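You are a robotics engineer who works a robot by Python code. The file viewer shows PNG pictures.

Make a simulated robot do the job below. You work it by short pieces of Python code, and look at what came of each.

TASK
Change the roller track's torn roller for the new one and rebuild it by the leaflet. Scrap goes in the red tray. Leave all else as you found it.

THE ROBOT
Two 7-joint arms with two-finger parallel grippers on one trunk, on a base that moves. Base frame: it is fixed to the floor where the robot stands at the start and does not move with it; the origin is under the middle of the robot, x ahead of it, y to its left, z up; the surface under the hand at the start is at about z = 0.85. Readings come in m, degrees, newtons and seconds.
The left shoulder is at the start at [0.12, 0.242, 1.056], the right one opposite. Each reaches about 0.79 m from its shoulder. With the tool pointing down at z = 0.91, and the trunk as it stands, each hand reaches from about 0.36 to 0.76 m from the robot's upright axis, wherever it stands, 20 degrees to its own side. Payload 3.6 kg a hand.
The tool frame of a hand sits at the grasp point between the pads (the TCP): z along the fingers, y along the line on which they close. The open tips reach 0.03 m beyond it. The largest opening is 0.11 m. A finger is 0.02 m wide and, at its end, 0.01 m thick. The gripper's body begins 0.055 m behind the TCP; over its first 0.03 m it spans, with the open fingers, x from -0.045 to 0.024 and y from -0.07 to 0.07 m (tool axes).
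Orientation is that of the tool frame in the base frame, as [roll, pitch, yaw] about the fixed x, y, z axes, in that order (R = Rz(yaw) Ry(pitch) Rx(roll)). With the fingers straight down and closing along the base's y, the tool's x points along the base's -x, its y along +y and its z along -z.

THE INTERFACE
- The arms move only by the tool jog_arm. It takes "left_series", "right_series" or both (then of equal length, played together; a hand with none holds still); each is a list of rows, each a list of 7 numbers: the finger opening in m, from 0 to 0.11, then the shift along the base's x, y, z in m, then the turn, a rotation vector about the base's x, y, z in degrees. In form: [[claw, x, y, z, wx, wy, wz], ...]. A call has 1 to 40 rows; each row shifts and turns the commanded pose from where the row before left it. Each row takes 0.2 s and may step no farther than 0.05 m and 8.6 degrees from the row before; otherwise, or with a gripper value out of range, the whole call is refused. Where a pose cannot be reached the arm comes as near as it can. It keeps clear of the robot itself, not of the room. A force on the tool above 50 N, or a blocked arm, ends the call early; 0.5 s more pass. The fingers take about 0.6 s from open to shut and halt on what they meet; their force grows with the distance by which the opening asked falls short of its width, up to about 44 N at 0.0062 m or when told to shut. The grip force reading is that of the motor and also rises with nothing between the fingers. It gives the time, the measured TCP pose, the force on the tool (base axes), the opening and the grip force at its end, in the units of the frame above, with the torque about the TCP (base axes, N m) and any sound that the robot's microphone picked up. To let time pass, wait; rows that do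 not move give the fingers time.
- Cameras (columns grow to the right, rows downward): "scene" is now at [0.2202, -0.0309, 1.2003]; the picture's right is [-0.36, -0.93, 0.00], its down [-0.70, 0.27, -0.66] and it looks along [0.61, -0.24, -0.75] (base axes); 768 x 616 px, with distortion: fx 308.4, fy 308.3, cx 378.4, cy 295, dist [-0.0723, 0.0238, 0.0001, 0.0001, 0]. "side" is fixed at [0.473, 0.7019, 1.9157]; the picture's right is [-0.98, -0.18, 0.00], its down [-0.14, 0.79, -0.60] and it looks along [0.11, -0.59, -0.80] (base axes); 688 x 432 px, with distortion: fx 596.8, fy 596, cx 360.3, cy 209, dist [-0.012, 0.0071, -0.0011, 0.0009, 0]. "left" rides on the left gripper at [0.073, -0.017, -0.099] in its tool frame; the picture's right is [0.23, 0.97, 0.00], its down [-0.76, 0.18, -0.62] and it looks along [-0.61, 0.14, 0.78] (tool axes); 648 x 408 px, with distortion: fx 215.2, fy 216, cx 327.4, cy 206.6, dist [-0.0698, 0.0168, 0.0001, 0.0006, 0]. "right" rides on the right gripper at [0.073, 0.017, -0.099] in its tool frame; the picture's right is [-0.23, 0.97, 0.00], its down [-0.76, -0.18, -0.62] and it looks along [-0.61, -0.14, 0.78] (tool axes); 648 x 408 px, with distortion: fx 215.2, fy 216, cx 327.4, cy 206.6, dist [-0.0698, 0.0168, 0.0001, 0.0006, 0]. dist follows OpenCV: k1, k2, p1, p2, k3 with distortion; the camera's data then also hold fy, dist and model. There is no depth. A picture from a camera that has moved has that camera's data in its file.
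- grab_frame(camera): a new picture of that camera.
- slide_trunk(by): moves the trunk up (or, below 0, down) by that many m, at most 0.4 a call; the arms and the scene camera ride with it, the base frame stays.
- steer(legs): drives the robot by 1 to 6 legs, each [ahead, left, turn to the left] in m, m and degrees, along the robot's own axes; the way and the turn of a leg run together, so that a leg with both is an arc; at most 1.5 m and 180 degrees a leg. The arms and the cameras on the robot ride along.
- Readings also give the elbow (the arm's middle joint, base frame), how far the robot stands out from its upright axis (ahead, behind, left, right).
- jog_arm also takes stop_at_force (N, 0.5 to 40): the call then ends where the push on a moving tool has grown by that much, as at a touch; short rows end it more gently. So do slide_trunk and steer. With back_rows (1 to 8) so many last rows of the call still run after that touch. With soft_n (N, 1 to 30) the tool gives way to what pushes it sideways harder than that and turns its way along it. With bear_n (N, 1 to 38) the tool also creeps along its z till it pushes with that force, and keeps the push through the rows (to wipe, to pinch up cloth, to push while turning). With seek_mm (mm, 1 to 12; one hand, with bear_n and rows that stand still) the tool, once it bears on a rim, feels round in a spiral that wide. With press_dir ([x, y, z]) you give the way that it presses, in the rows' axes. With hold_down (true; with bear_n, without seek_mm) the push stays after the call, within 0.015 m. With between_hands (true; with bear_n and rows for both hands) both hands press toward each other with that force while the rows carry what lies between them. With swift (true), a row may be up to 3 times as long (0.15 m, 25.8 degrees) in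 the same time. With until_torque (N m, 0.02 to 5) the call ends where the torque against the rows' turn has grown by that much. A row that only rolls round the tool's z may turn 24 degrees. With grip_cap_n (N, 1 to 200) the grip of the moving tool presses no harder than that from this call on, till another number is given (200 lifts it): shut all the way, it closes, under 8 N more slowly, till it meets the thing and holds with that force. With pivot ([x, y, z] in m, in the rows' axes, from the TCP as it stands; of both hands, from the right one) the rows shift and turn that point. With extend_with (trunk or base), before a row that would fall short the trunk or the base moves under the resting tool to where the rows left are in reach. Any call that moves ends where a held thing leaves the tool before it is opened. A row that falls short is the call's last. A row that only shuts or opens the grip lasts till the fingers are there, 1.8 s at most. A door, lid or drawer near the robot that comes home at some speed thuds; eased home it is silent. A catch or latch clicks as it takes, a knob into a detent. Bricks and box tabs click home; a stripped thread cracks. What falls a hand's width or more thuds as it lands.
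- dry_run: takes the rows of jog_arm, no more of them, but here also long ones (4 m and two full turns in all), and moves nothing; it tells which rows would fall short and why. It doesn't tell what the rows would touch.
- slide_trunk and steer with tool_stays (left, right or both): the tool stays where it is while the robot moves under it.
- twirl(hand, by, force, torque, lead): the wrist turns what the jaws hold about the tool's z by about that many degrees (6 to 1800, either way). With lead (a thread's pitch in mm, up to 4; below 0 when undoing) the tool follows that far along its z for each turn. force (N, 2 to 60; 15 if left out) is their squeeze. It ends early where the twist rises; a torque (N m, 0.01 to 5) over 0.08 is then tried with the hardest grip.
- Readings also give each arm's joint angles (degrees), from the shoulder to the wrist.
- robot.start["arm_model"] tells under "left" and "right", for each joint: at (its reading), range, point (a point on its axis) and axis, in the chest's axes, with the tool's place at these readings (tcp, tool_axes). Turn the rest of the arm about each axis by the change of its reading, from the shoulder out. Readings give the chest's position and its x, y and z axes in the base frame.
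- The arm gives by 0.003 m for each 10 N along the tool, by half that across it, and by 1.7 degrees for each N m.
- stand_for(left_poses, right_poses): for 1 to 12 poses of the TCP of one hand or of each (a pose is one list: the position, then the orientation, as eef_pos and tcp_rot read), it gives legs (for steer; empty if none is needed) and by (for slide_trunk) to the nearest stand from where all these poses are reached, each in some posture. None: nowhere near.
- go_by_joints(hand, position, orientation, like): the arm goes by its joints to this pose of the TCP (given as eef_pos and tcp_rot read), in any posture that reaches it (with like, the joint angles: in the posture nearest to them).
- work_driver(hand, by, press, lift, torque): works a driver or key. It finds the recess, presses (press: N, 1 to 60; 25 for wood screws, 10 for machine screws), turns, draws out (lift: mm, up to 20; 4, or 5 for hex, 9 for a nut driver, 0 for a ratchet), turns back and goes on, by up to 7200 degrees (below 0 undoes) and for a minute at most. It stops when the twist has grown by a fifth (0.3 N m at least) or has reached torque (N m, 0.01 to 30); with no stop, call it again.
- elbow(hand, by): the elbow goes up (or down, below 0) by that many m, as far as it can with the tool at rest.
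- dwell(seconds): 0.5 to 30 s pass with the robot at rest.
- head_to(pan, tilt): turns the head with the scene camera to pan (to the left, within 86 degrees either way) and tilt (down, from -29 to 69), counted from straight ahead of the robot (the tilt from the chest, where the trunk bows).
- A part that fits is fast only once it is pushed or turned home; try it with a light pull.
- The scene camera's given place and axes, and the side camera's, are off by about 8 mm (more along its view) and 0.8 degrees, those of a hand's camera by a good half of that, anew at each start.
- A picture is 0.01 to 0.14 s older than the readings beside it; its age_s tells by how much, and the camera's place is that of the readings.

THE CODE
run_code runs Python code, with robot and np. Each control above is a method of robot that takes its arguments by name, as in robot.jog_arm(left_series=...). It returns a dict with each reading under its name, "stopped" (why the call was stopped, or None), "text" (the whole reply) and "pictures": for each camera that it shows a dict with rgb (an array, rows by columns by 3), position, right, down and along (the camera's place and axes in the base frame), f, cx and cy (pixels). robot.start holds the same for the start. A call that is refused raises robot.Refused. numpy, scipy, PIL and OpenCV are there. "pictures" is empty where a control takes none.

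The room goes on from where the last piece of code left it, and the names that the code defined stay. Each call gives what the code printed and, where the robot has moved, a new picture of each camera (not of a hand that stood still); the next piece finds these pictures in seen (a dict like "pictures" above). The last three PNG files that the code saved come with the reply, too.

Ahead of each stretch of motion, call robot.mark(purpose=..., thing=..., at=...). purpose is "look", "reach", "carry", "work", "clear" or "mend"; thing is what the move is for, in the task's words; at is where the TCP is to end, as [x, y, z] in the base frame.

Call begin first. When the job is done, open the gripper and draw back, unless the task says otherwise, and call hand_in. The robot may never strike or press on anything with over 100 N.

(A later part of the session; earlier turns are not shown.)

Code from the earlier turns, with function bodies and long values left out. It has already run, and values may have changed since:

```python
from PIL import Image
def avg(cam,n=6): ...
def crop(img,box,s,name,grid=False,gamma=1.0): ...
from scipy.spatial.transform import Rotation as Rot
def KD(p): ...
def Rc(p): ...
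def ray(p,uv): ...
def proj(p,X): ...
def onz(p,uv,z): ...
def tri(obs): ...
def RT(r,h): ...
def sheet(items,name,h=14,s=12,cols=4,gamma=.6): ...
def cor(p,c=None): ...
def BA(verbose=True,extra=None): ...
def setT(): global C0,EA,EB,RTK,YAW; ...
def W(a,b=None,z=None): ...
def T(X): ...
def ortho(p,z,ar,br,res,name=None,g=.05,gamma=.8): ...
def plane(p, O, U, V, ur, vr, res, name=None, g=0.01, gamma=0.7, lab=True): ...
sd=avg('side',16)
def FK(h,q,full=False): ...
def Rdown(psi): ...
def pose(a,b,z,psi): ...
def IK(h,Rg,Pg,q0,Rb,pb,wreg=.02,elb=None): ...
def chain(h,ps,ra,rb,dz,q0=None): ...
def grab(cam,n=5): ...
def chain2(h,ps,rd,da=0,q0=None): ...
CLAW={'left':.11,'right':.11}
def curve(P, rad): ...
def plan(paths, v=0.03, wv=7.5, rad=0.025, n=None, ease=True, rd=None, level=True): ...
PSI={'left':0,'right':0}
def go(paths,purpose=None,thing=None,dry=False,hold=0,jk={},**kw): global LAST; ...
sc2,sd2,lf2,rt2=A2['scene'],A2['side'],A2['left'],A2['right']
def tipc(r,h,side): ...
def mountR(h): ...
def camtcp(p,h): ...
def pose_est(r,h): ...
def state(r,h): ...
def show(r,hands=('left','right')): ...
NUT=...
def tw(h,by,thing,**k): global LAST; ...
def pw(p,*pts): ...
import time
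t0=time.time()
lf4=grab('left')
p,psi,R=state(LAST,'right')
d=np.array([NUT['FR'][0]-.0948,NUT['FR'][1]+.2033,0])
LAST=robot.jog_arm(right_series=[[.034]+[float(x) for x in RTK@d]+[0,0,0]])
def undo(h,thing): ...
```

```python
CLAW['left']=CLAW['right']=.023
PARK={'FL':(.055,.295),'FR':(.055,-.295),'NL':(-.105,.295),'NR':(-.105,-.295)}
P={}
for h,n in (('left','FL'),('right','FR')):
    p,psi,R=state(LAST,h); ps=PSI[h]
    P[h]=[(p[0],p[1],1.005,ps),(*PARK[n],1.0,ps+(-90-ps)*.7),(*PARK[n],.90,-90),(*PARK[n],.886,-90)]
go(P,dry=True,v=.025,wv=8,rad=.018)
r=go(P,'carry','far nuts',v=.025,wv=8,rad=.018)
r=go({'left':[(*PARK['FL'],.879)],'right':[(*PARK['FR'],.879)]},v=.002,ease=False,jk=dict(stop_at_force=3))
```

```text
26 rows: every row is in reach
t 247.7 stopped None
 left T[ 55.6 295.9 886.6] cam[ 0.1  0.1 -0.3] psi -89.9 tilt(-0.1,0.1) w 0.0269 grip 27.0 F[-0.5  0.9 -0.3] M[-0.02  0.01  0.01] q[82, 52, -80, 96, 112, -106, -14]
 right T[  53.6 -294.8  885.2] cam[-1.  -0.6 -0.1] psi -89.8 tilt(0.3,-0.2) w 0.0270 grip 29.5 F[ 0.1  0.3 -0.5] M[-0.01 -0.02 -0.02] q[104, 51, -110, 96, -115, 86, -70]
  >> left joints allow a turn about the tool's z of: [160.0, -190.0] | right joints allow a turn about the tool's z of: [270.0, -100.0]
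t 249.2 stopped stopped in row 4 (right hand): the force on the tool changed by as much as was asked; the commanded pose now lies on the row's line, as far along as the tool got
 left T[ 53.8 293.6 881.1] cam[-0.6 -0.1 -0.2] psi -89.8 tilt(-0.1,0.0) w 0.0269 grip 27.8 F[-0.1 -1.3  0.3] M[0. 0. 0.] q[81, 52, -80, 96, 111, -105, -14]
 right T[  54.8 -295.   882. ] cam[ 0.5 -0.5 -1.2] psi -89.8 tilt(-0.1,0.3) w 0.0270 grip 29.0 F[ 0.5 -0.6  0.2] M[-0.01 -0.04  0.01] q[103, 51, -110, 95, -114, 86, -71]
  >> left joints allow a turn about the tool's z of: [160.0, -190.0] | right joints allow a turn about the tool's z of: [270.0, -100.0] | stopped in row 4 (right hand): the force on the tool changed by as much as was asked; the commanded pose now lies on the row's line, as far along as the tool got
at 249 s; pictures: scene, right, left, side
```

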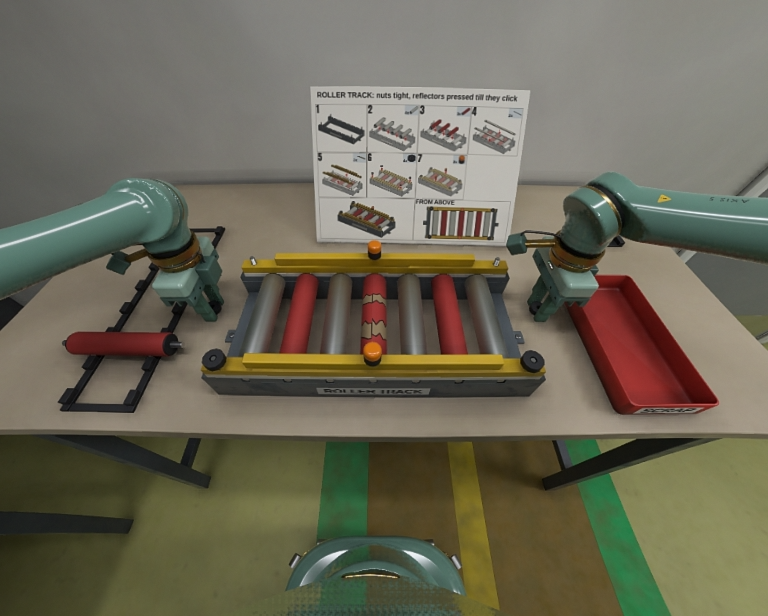

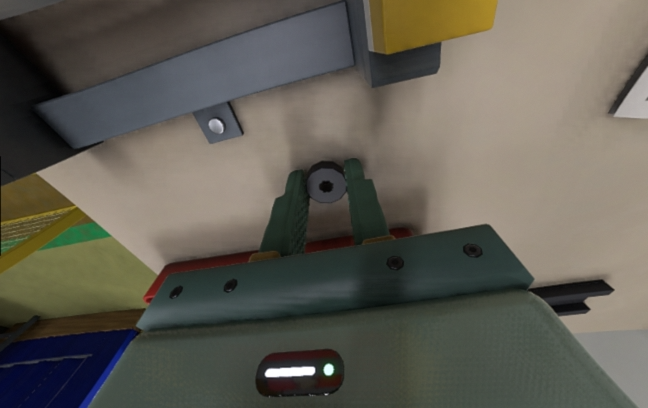

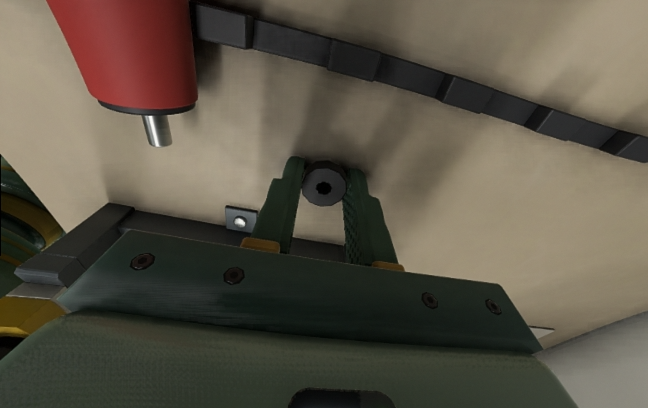

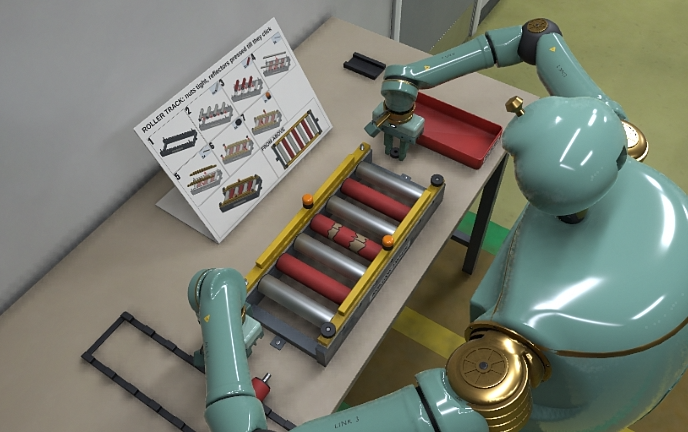

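```python
EST={}
def est_reset(h,r):
    p,psi,R=state(r,h); EST[h]=dict(p=p.copy(),R=R.copy(),v=np.full(3,.55**2),vr=.12**2)
def est_update(h,r):
    p,psi,R=state(r,h); e=EST[h]
    F=np.array(r[h+'_contact_force'])@RTK
    if np.linalg.norm(F)>2.8: return
    k=e['v']/(e['v']+.55**2); e['p']=e['p']+k*(p-e['p']); e['v']=(1-k)*e['v']
    kr=e['vr']/(e['vr']+.12**2); d=Rot.from_matrix(R@e['R'].T).as_rotvec(); e['R']=Rot.from_rotvec(kr*d).as_matrix()@e['R']; e['vr']*=1-kr
def est_rows(h,rows):
    e=EST[h]; L=0
    for x in rows:
        e['p']=e['p']+np.array(x[1:4])@RTK; e['R']=Rot.from_rotvec(x[4:7],degrees=True).as_matrix()@e['R']; L+=np.linalg.norm(x[1:4])
    e['v']=e['v']+.25**2*min(1,L/.2); e['vr']+=.05**2*min(1,L/.2)
def cmd(h):
    e=EST[h]; Rl=RTK.T@e['R']; return e['p'].copy(),np.degrees(np.arctan2(-Rl[1,0],-Rl[0,0])),e['R']
for h in ('left','right'): est_reset(h,LAST)
EST['left']['p'][:2]=[.0543,.2938]
def plan(paths,v=.03,wv=7.5,rad=.025,n=None,ease=True,level=True):
    C={};S={}
    for h,ps in paths.items():
        p,psi,R=cmd(h)
        ps=[list(q) for q in ps]
        ref=PSI.get(h,psi); psi=psi+360*round((ref-psi)/360)
        cur=np.r_[p,psi,CLAW[h]]; L=[cur]
        for q in ps: L.append(np.array([L[-1][i] if (i>=len(q) or q[i] is None) else q[i] for i in range(5)]))
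        c=curve(L,rad); d=np.diff(c,axis=0)
        S[h]=np.r_[0,np.cumsum(np.maximum(np.linalg.norm(d[:,:3],axis=1)/v,abs(d[:,3])/wv)+1e-9)]; C[h]=(c,R,psi)
    need=max(s[-1] for s in S.values())
    if n is None: n=int(np.ceil(need+(1.5 if ease and need>1.5 else 0)-1e-4)); n=max(n,1)
    w=np.ones(n)
    if ease and n>=4: w[0]=.5;w[-1]=.3;w[-2]=.7
    elif ease and n==3: w[-1]=.5
    u=np.r_[0,np.cumsum(w)/w.sum()]
    rows={};end={}
    for h in paths:
        c,R,psi=C[h]; s=S[h]
        pts=np.array([np.interp(u*s[-1],s,c[:,i]) for i in range(5)]).T
        E=Rot.from_matrix(R@Rdown(psi).T).as_rotvec()
        Rs=[Rot.from_rotvec(E*((1-min(1,2*x)) if level else 1)).as_matrix()@Rdown(p[3]) for x,p in zip(u,pts)]
        rows[h]=[[float(np.clip(pts[i+1,4],0,.11))]+[float(x) for x in RTK@(pts[i+1,:3]-pts[i,:3])]+[float(x) for x in np.degrees(Rot.from_matrix(Rs[i+1]@Rs[i].T).as_rotvec())] for i in range(n)]
        end[h]=pts[-1]
    return rows,end
def jog(rows,**jk):
    global LAST
    p0={h:EST[h]['p'].copy() for h in rows}
    r=robot.jog_arm(**{h+'_series':rows[h] for h in rows},**jk); LAST=r
    for h in rows:
        CLAW[h]=rows[h][-1][0]
        est_rows(h,rows[h])
        if r['stopped'] or 'bear_n' in jk or 'soft_n' in jk:
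            d=EST[h]['p']-p0[h]; p=state(r,h)[0]
            if abs(d[2])>3*np.linalg.norm(d[:2]) and 'soft_n' not in jk and 'seek_mm' not in jk:
                EST[h]['p'][2]=p[2]; EST[h]['v'][2]=.6**2
            else: est_reset(h,r)
        else: est_update(h,r)
    show(r,tuple(rows)); print('  cmd',{h:(EST[h]['p']*1000).round(1).tolist() for h in rows}); return r
def go(paths,purpose=None,thing=None,dry=False,hold=0,pre=None,post=None,jk={},**kw):
    old=dict(CLAW)
    if pre:
        for h in paths: CLAW[h]=pre[0]
    rows,end=plan(paths,**kw); CLAW.update(old)
    for h in rows:
        if pre: rows[h]=[[pre[0],0,0,0,0,0,0]]*pre[1]+rows[h]
        if post: rows[h]+=[[post[0],0,0,0,0,0,0]]*post[1]
        rows[h]+=[[rows[h][-1][0],0,0,0,0,0,0]]*hold
    if dry:
        r=robot.dry_run(**{h+'_series':rows[h] for h in rows}); print(len(list(rows.values())[0]),'rows:',r['text']); return r
    if purpose: robot.mark(purpose=purpose,thing=thing,at=[float(x) for x in W(list(end.values())[0][:3])])
    r=jog(rows,**jk)
    for h in rows: PSI[h]=end[h][3]
    return r
def tw(h,by,thing,**k):
    global LAST
    robot.mark(purpose='work',thing=thing,at=[float(x) for x in LAST[h+'_eef_pos']])
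    r=robot.twirl(hand=h,by=by,**k); LAST=r; show(r,(h,))
    p,psi,R=state(r,h)
    j=r[h+'_joint angles'][6]; est=(-90+j-10) if h=='left' else (-90-(j+60))
    PSI[h]=psi+360*round((est-psi)/360)
    CLAW[h]=r[h+'_width'] if r[h+'_finger_force']<3 else 0.023
    est_reset(h,r); return r
PARKED={'FL':cmd('left')[0],'FR':cmd('right')[0]}
r=go({h:[(None,None,.915,-90,.04)] for h in('left','right')},'clear','far nuts',pre=(.04,1),v=.02,ease=False)
P={h:[(PARKED[f][0]-.01,PARKED[f][1],1.01),(*NUT[n],1.015),(*NUT[n],.9645,-90,.038)] for h,f,n in(('left','FL','NL'),('right','FR','NR'))}
go(P,dry=True)
r=go(P,'reach','near nuts',rad=.03)
A4={c:grab(c) for c in ['left','right']}
sheet([(A4['left'],(323,183),pw(A4['left'],(*NUT['NL'],.9475))),(A4['right'],(325,185),pw(A4['right'],(*NUT['NR'],.9475)))],'a.png',h=45,s=7,cols=2,gamma=.5)
```

```text
t 250.6 stopped None
 left T[ 54.7 295.5 914. ] cam[-0.4  0.2 -0. ] psi -90.2 tilt(0.3,0.0) w 0.0398 grip 0.0 F[0.3 0.3 0.1] M[ 0.02 -0.01  0.04] q[85, 53, -80, 98, 116, -109, -11]
 right T[  54.2 -293.9  914. ] cam[ 0.5  0.3 -0.5] psi -89.8 tilt(-0.3,-0.2) w 0.0400 grip 0.1 F[ 0.7 -0.1 -0.2] M[0.02 0.02 0.  ] q[107, 51, -110, 97, -114, 90, -72]
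  >> left joints allow a turn about the tool's z of: [170.0, -190.0] | right joints allow a turn about the tool's z of: [270.0, -100.0]
  cmd {'left': [54.5, 294.7, 914.5], 'right': [54.5, -294.5, 914.5]}
12 rows: every row is in reach
t 253.8 stopped None
 left T[-96.6 205.9 962.4] cam[ 0.4 -0.4 -0.3] psi -90.0 tilt(0.1,-0.2) w 0.0384 grip 0.0 F[ 0.3 -0.2 -0.7] M[-0.01 -0.03 -0.03] q[97, 56, -87, 135, 125, -111, 25]
 right T[ -92.2 -204.2  965. ] cam[ 0.4 -0.2  0.3] psi -90.0 tilt(0.3,-0.0) w 0.0378 grip 0.0 F[-0.1 -0.6 -0.4] M[-0.02  0.05  0.02] q[114, 54, -106, 134, -117, 97, -41]
  >> left joints allow a turn about the tool's z of: [230.0, -170.0] | right joints allow a turn about the tool's z of: [250.0, -130.0]
  cmd {'left': [-95.2, 205.5, 963.6], 'right': [-93.0, -204.9, 964.7]}
at 254 s; pictures: scene, right, left, side, a.png
```

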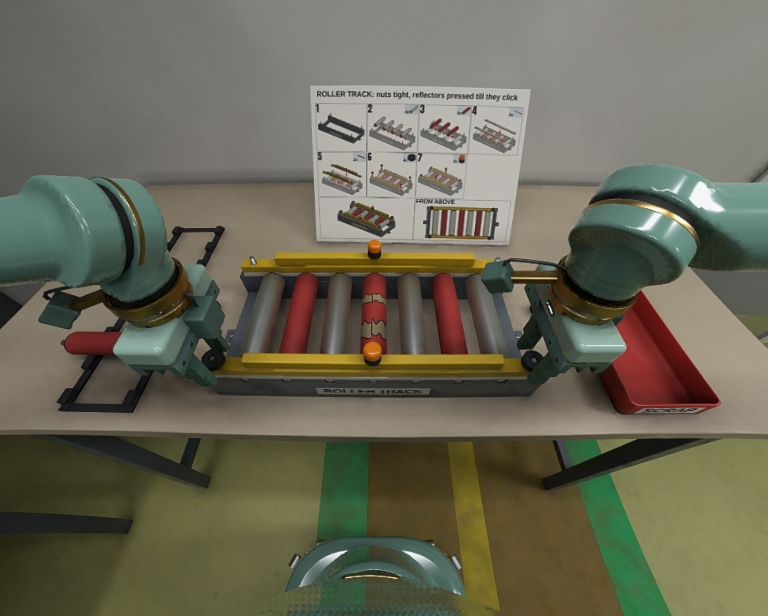

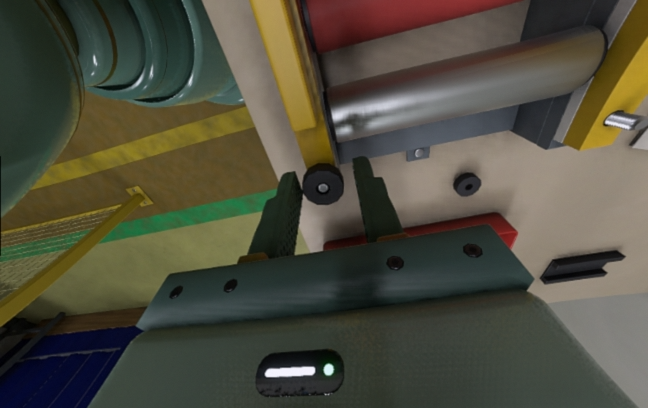

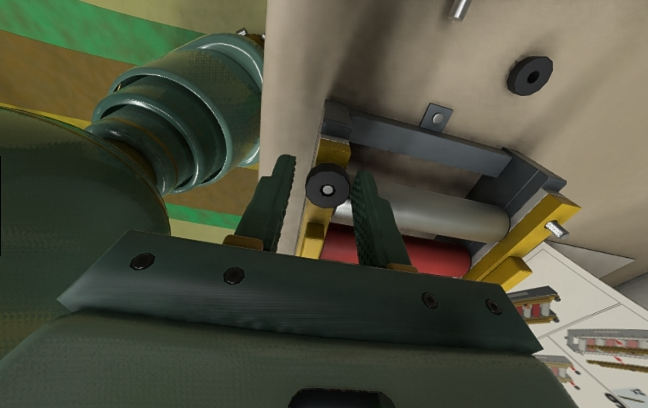

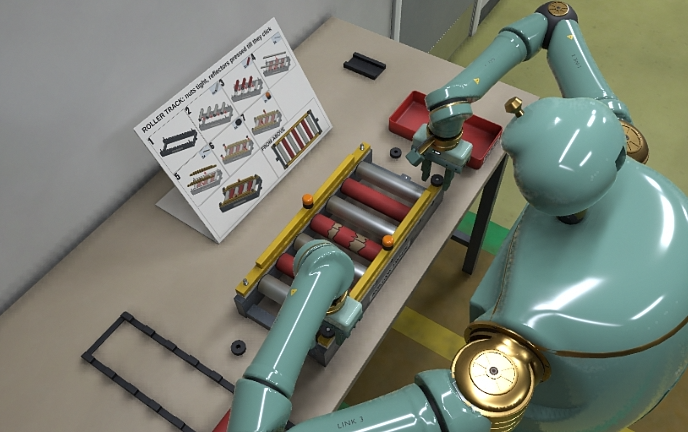

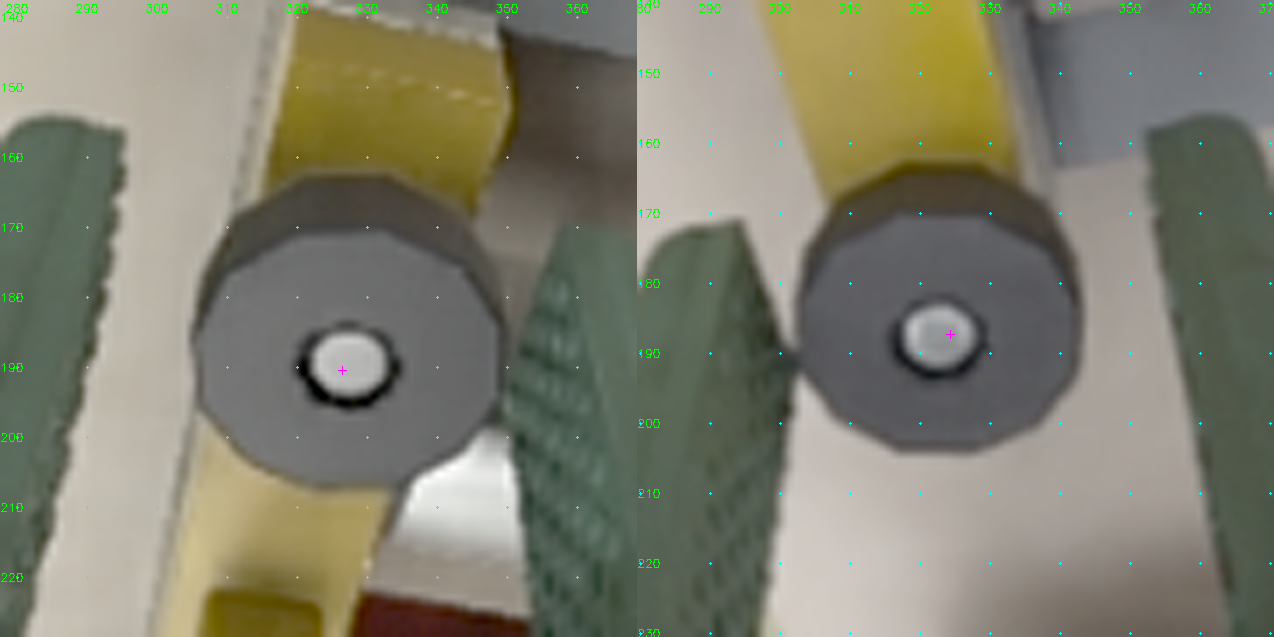

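```python
def est_rows(h,rows):
    e=EST[h]; L=0
    for x in rows:
        e['p']=e['p']+np.array(x[1:4])@RTK; e['R']=Rot.from_rotvec(x[4:7],degrees=True).as_matrix()@e['R']; L+=np.linalg.norm(x[1:4])
    e['v']=e['v']+.3**2+1.0**2*min(1,L/.1); e['vr']+=.03**2+.15**2*min(1,L/.1)
def rel(p,uv,z):
    # feature at height z, from the TCP as that camera gives it (track axes)
    X=T(onz(cor(p),uv,z)); t=T(camtcp(p,p['cam'])[1]); return X-t
print('held ref',rel(lf4,(323.7,187.5),T(camtcp(lf4,'left')[1])[2]-.0165))
dl=rel(A4['left'],(327.4,189.8),.9475); dr=rel(A4['right'],(322.6,187.6),.9475); print(dl,dr)
def row(claw,d=(0,0,0),w=(0,0,0)): return [float(claw)]+[float(x) for x in RTK@np.array(d,float)]+[float(x) for x in RTK@np.array(w,float)]
robot.mark(purpose='reach',thing='near nuts',at=[float(x) for x in W(*NUT['NL'],.9645)])
r=jog({'left':[row(.034,(dl[0]*.9,dl[1]*.9,.0015))],'right':[row(.034,(dr[0]*.9,dr[1]*.9,0))]})
r=undo('left','near left nut')
if r['stopped'] and 'come off' in r['stopped']: r=undo('right','near right nut')
```

```text
held ref [-0.0002  0.     -0.0165]
[ 0.0025  0.0003 -0.0145] [-0.0029 -0.001  -0.0179]
t 254.5 stopped None
 left T[-93.2 205.3 965.3] cam[0.6 0.2 0.6] psi -90.0 tilt(0.0,-0.3) w 0.0343 grip 0.0 F[-0.3  0.3 -0.4] M[ 0.03  0.   -0.01] q[97, 56, -87, 134, 126, -112, 25]
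 right T[ -95.2 -206.2  964.6] cam[ 0.5 -0.6  0.3] psi -90.0 tilt(0.3,0.0) w 0.0340 grip 0.0 F[ 0.4  0.1 -1.3] M[-0.03 -0.   -0.01] q[114, 54, -106, 135, -117, 98, -41]
  >> left joints allow a turn about the tool's z of: [230.0, -170.0] | right joints allow a turn about the tool's z of: [250.0, -140.0]
  cmd {'left': [-93.1, 205.5, 965.2], 'right': [-95.5, -206.0, 964.7]}
t 325.3 stopped None
 left T[-94.8 204.1 969.7] cam[ 0.3 -0.3  0.1] psi 59.3 tilt(-0.0,0.3) w 0.0420 grip 0.0 F[-0.4 -0.1  0.1] M[-0.03 -0.04  0.  ] q[124, 52, -116, 134, 122, -90, 164]
  >> fingers rolled: -1050.0 | strokes: 7
t 366.3 stopped it has come off its thread and is still held
 left T[-93.1 204.7 975.9] cam[ 0.  -0.5  0.3] psi 59.6 tilt(-0.3,0.0) w 0.0272 grip 12.4 F[-1.7  0.2 -0.1] M[-0.    0.01  0.  ] q[127, 51, -118, 134, 124, -88, 162]
  >> fingers rolled: -540.0 | strokes: 4 | stopped: it has come off its thread and is still held
t 437.0 stopped None
 right T[ -92.6 -205.1  968.9] cam[-0.2 -0.3 -0.2] psi 19.9 tilt(-0.5,0.8) w 0.0420 grip 0.0 F[-0.3 -0.6 -0.4] M[-0.03 -0.    0.01] q[111, 55, -102, 134, -118, 100, -153]
  >> fingers rolled: -1010.0 | strokes: 7
t 477.9 stopped it has come off its thread and is still held
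 right T[ -95.2 -205.2  975.2] cam[ 0.8  0.1 -0.5] psi 20.9 tilt(-1.2,0.5) w 0.0275 grip 12.5 F[ 0.2  0.2 -0.6] M[0.04 0.03 0.02] q[110, 55, -99, 134, -117, 103, -155]
  >> fingers rolled: -540.0 | strokes: 4 | stopped: it has come off its thread and is still held
at 478 s; pictures: scene, right, left, side
```

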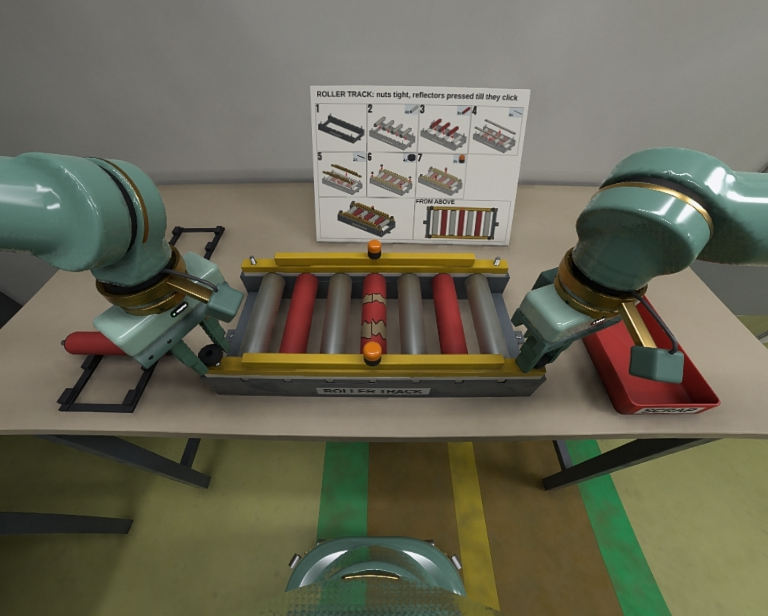

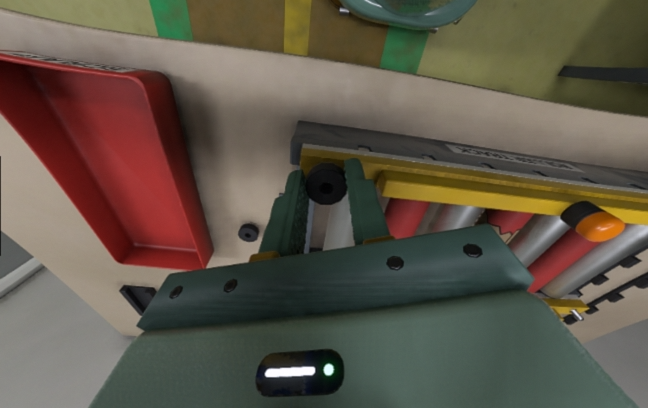

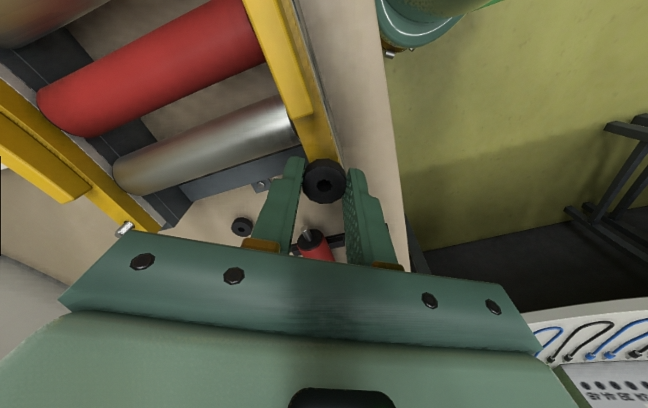

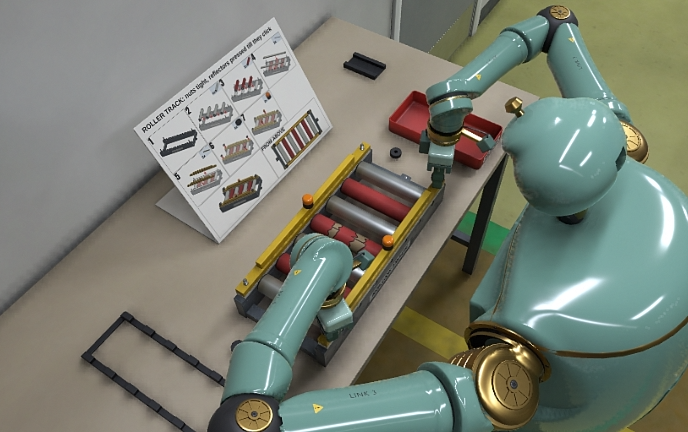

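```python
PARK['NL']=(-.10,.29);PARK['NR']=(-.10,-.295)
P={}
for h,n in (('left','NL'),('right','NR')):
    p,psi,R=cmd(h); ps=PSI[h]
    P[h]=[(p[0],p[1],1.005,ps),(*PARK[n],1.0,ps+(-90-ps)*.7),(*PARK[n],.90,-90),(*PARK[n],.887,-90)]
go(P,dry=True,v=.025,wv=8,rad=.018)
r=go(P,'carry','near nuts',v=.025,wv=8,rad=.018)
r=go({'left':[(*PARK['NL'],.879)],'right':[(*PARK['NR'],.8785)]},v=.002,ease=False,jk=dict(stop_at_force=3))
```

```text
22 rows: every row is in reach
t 482.9 stopped None
 left T[-101.   288.6  885.7] cam[-0.5 -0.3 -0.9] psi -89.8 tilt(-0.1,0.2) w 0.0268 grip 27.4 F[0.5 0.  0.5] M[0.01 0.   0.07] q[95, 71, -102, 133, 106, -94, 2]
 right T[ -99.  -293.5  885.9] cam[-0.1 -0.2 -0.3] psi -89.8 tilt(-0.2,-0.4) w 0.0270 grip 24.3 F[-0.   0.3  0.4] M[-0.01 -0.03  0.04] q[92, 72, -99, 132, -132, 96, -57]
  >> left joints allow a turn about the tool's z of: [170.0, -170.0] | right joints allow a turn about the tool's z of: [260.0, -120.0]
  cmd {'left': [-100.9, 288.8, 886.0], 'right': [-99.2, -293.8, 886.1]}
t 484.4 stopped stopped in row 4 (left hand): the force on the tool changed by as much as was asked; the commanded pose now lies on the row's line, as far along as the tool got
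 left T[-100.3  290.   882.2] cam[ 0.4 -0.4  0.2] psi -89.8 tilt(0.1,-0.2) w 0.0268 grip 27.4 F[ 0.3 -1.   1.2] M[ 0.01 -0.01 -0.02] q[94, 71, -102, 132, 105, -93, 1]
 right T[ -98.3 -296.   880.9] cam[-0.6  0.4  0. ] psi -89.8 tilt(-0.3,0.2) w 0.0270 grip 25.0 F[ 0.5  0.  -0.6] M[-0.01 -0.04  0.04] q[92, 72, -99, 132, -132, 95, -57]
  >> left joints allow a turn about the tool's z of: [170.0, -170.0] | right joints allow a turn about the tool's z of: [260.0, -120.0] | stopped in row 4 (left hand): the force on the tool changed by as much as was asked; the commanded pose now lies on the row's line, as far along as the tool got
  cmd {'left': [-100.0, 290.0, 882.2], 'right': [-100.0, -295.0, 880.9]}
at 484 s; pictures: scene, right, left, side
```

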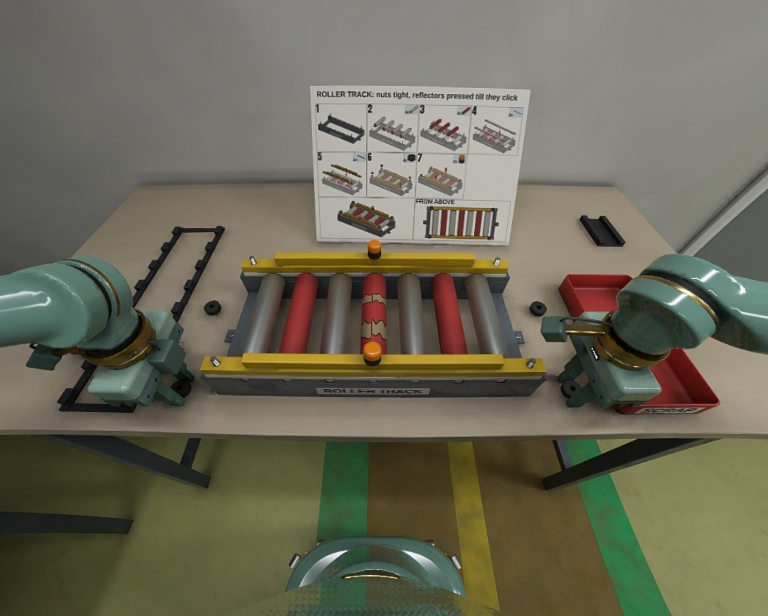

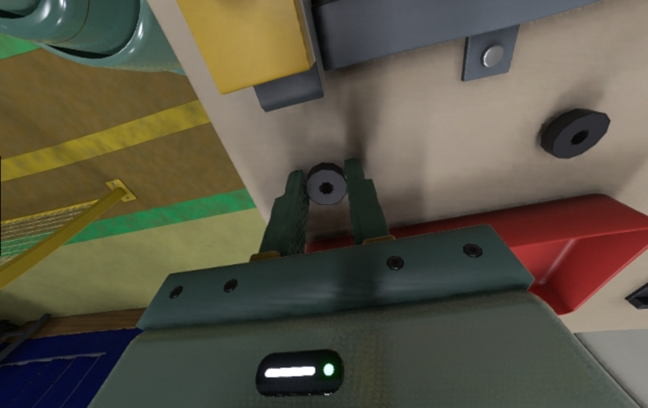

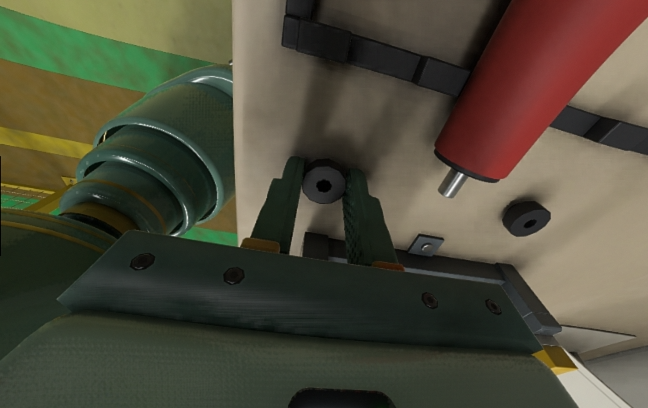

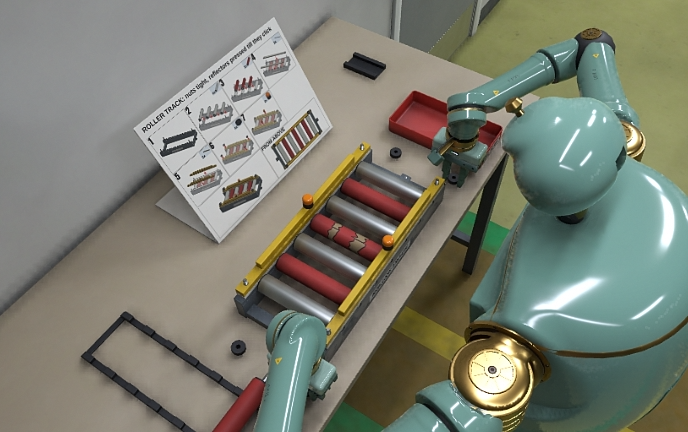

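```python
A5={c:grab(c) for c in ['scene','side','left','right']}; S5=LAST
sc5,sd5,lf5,rt5=A5['scene'],A5['side'],A5['left'],A5['right']
R,t=camtcp(lf2,'left'); O=T(t+R@np.array([.0096,0,.03]))
i1=plane(lf2,O,RTK.T@R[:,1],-RTK.T@R[:,2],(-.06,.06),(-.005,.08),.00015,g=.005,gamma=.5)
Image.fromarray(i1).save('a.png')
its=[(sc5,pw(sc5,(*NUT[n],.94))[0],pw(sc5,(*NUT[n],.947),(*NUT[n],.932))) for n in ['NL','FL','NR','FR']]+[(sd5,pw(sd5,(*NUT[n],.94))[0],pw(sd5,(*NUT[n],.947),(*NUT[n],.932))) for n in ['NL','FL','NR','FR']]
its+=[(A4['left'],(555,228),pw(A4['left'],(*NUT['FL'],.947),(*NUT['FL'],.932))),(A4['right'],(622,120),pw(A4['right'],(*NUT['FR'],.947),(*NUT['FR'],.932)))]
sheet(its,'b.png',h=20,s=8)
for uv in [(317,241.5),(509,246)]: print('leaflet foot',T(onz(cor(sc5),uv,.851)))
print(tri([(cor(sc5),(529.5,90)),(cor(sd),(274,16.5))]),T(tri([(cor(sc5),(529.5,90)),(cor(sd),(274,16.5))])[0]))
ortho(sc5,.85,(-.2,.35),(-.6,.6),.0008,'c.png',g=.05);
```

```text
leaflet foot [0.2439 0.1287 0.851 ]
leaflet foot [ 0.2335 -0.294   0.851 ]
(array([ 0.8615, -0.3949,  1.1129]), [array([ 0.3, -0.2]), array([-0.1,  0.2])]) [ 0.3845 -0.294   1.1129]
at 484 s; pictures: a.png, b.png, c.png
```

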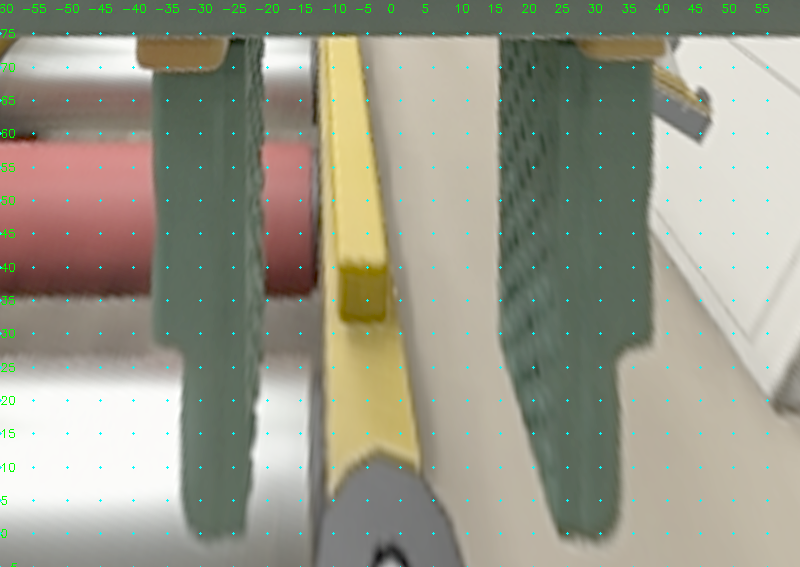

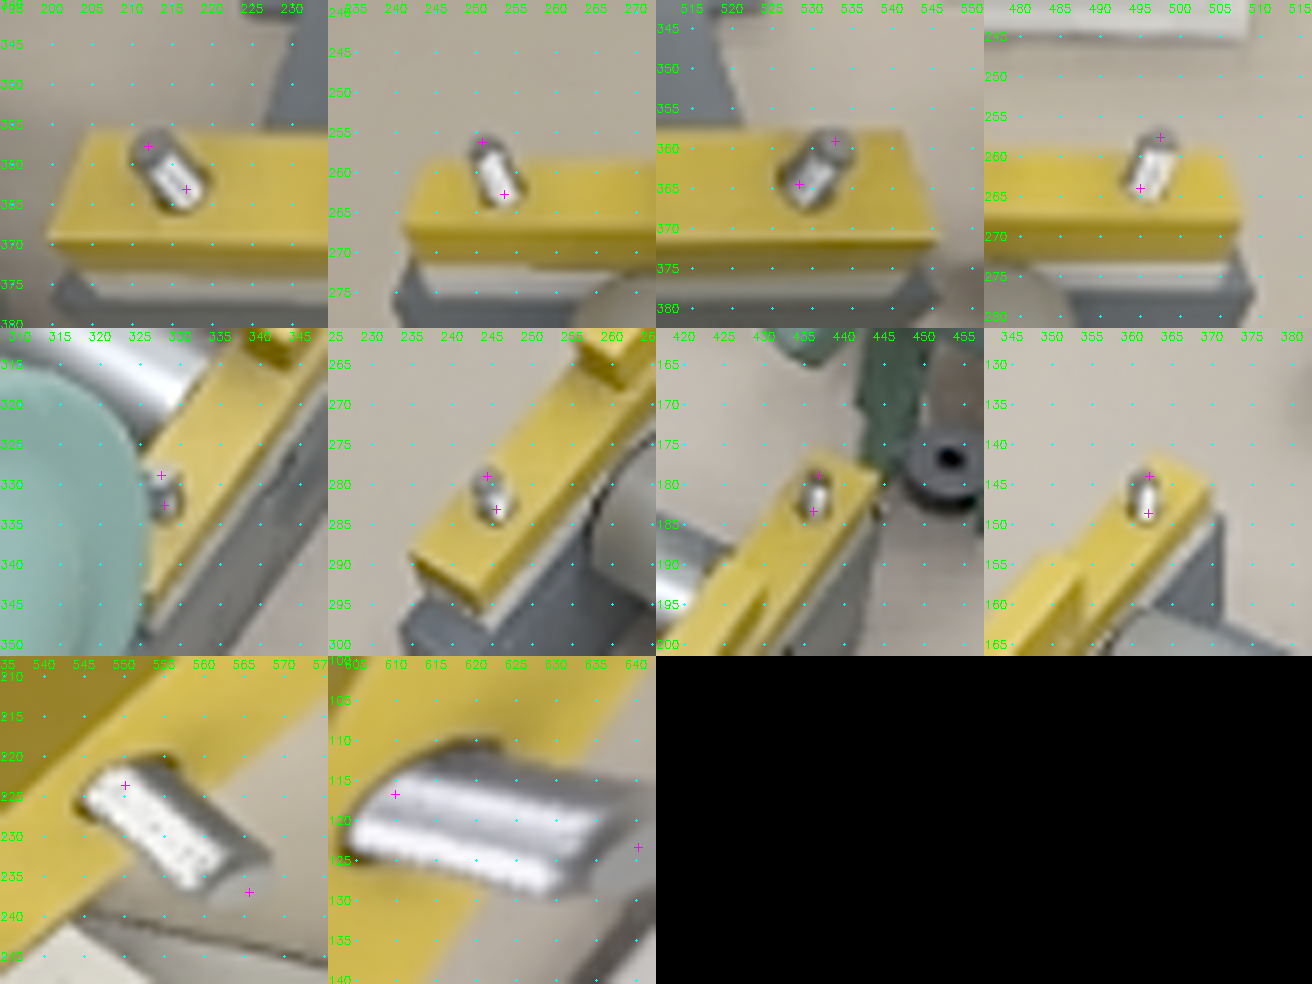

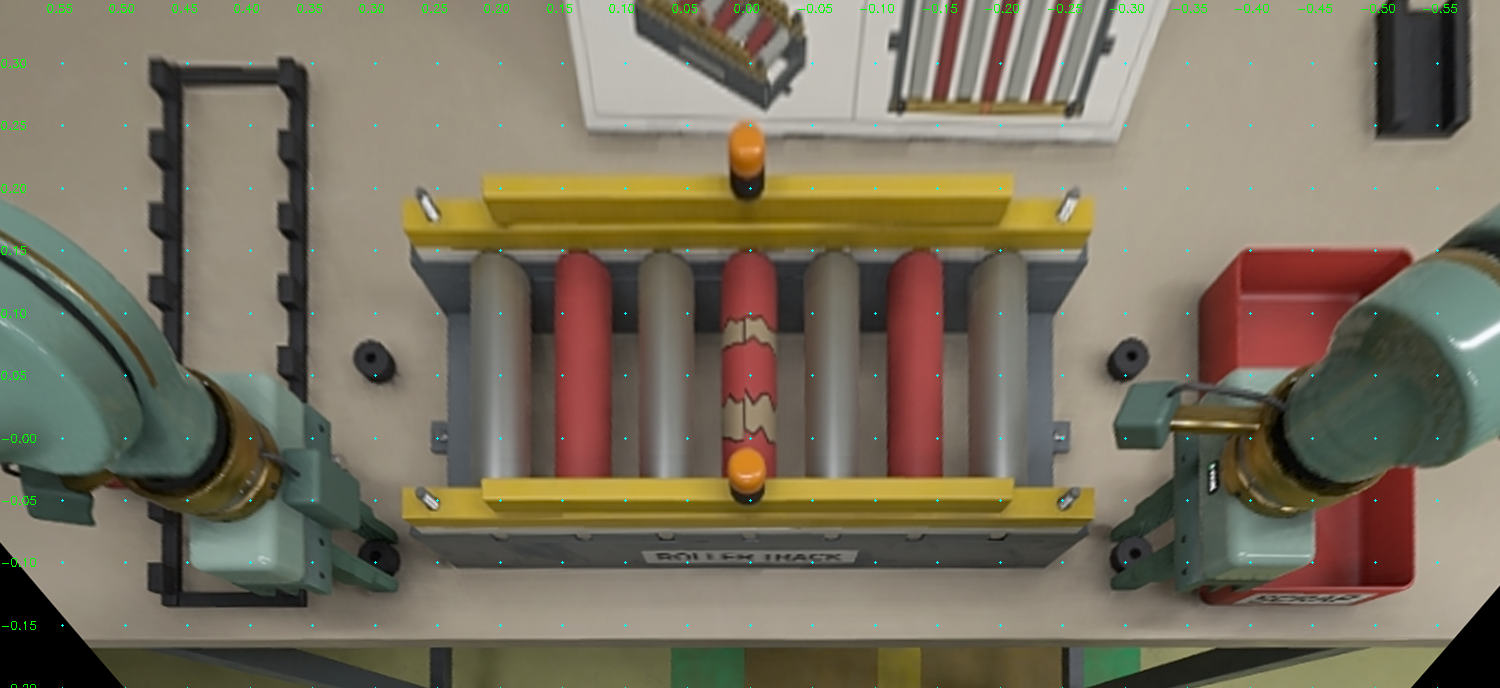

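```python
PARKED['NL']=cmd('left')[0];PARKED['NR']=cmd('right')[0]
r=go({h:[(None,None,.915,-90,.04)] for h in('left','right')},'clear','near nuts',pre=(.04,1),v=.02,ease=False)
GB=.145
P={'left':[(-.098,.288,1.01,-90),(-.094,GB,1.015,-90,.032),(-.094,GB,.9645,-90,.032)],
   'right':[(-.098,-.295,1.01,-105),(-.094,-GB,1.015,-262,.032),(-.094,-GB,.9645,-270,.032)]}
go(P,dry=True,wv=8.3)
```

```text
t 485.7 stopped None
 left T[-99.7 290.5 918.4] cam[1.  0.1 0. ] psi -90.2 tilt(-0.0,-0.3) w 0.0399 grip 0.1 F[ 0.1  0.1 -0.1] M[ 0.01  0.02 -0.04] q[99, 72, -100, 134, 113, -99, 2]
 right T[ -99.3 -296.   914.3] cam[ 0.2 -0.1 -0.1] psi -89.7 tilt(0.3,0.2) w 0.0400 grip 0.0 F[0.3 0.3 0. ] M[-0.03  0.01  0.01] q[96, 74, -96, 134, -129, 100, -60]
  >> left joints allow a turn about the tool's z of: [170.0, -170.0] | right joints allow a turn about the tool's z of: [240.0, -120.0]
  cmd {'left': [-99.8, 290.4, 917.5], 'right': [-99.5, -295.8, 914.5]}
25 rows: every row is in reach
at 486 s; pictures: scene, right, left, side
```

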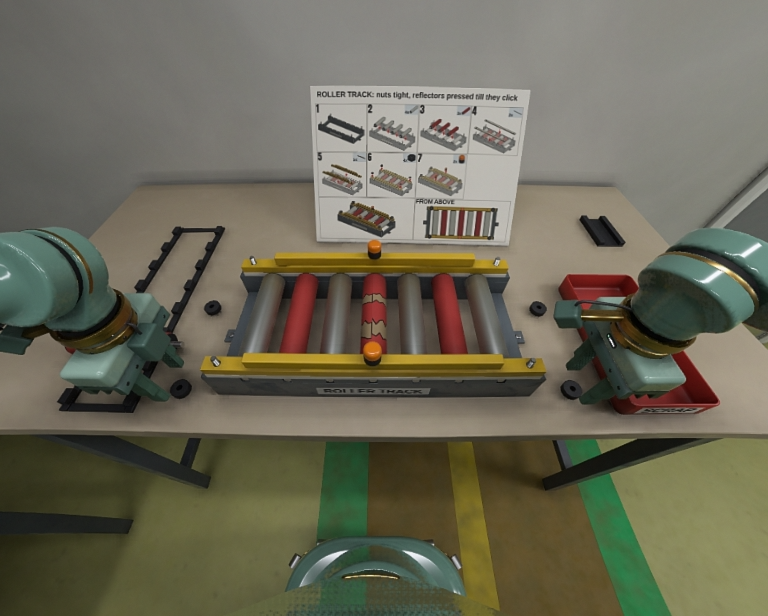

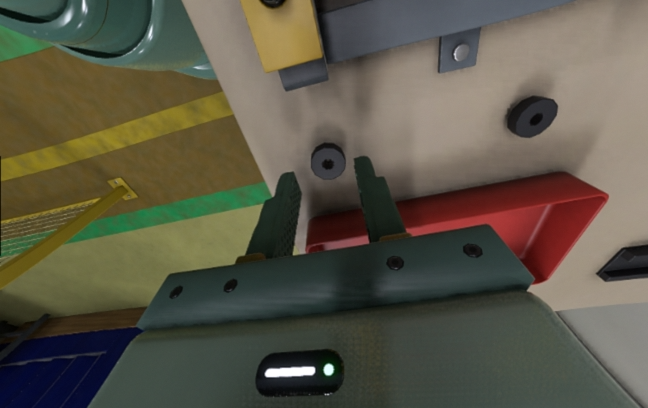

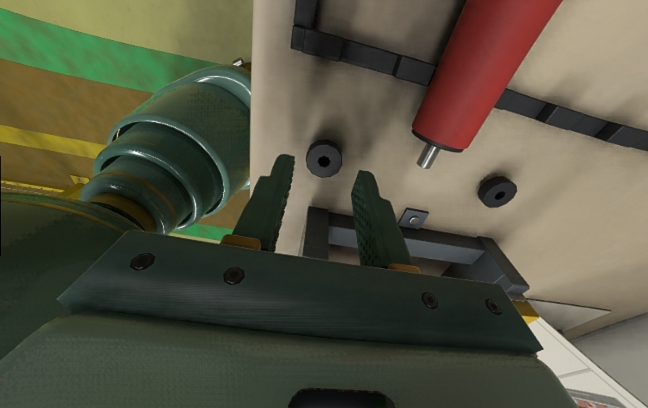

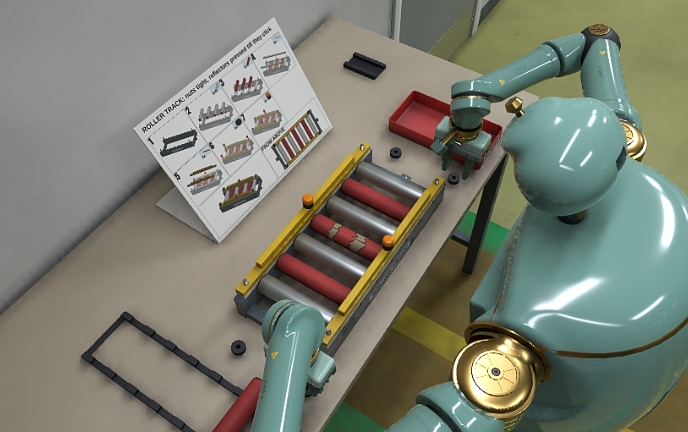

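```python
PK={'left':grab('left'),'right':grab('right')}
r=go(P,'reach','near rail',wv=8.3)
def look(hands=('left','right')): return {h:grab(h,4) for h in hands}
def endview(V,a,z,name,ar=.03,br=(.11,.24),res=.00018,gamma=.65):
    # top-down rectified views of both ends, from each hand's camera, at height z
    ims=[]
    for h,s in (('left',1),('right',-1)):
        if h not in V: continue
        ur=(-br[1],-br[0]) if s>0 else br
        ims.append(plane(V[h],(0,0,z),(0,-1,0),(1,0,0),ur,(a-ar,a+ar),res,g=.01,gamma=gamma))
    w=min(i.shape[0] for i in ims)
    im=np.hstack([i[:w] for i in ims])
    if name: Image.fromarray(im).save(name)
    return im
V=look()
Image.fromarray(np.vstack([endview(V,-.094,z,None) for z in (.9505,.947,.932)])).save('a.png')
```

```text
t 491.1 stopped None
 left T[-93.5 144.4 963.9] cam[-0.6  0.4  0.2] psi -89.9 tilt(-0.2,0.1) w 0.0323 grip 0.1 F[-0.1 -0.5 -0.3] M[-0.02  0.01  0.  ] q[107, 42, -98, 131, 123, -102, 30]
 right T[ -91.8 -146.   966. ] cam[-0.3  0.5 -0.8] psi 90.0 tilt(0.3,-0.3) w 0.0323 grip 0.1 F[-0.3 -0.3 -0.9] M[ 0.01 -0.01  0.01] q[84, 41, -72, 131, -142, 130, 131]
  >> left joints allow a turn about the tool's z of: [240.0, -170.0] | right joints allow a turn about the tool's z of: [60.0, -320.0]
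  cmd {'left': [-93.6, 144.5, 964.0], 'right': [-92.2, -145.8, 965.7]}
at 491 s; pictures: scene, right, left, side, a.png
```

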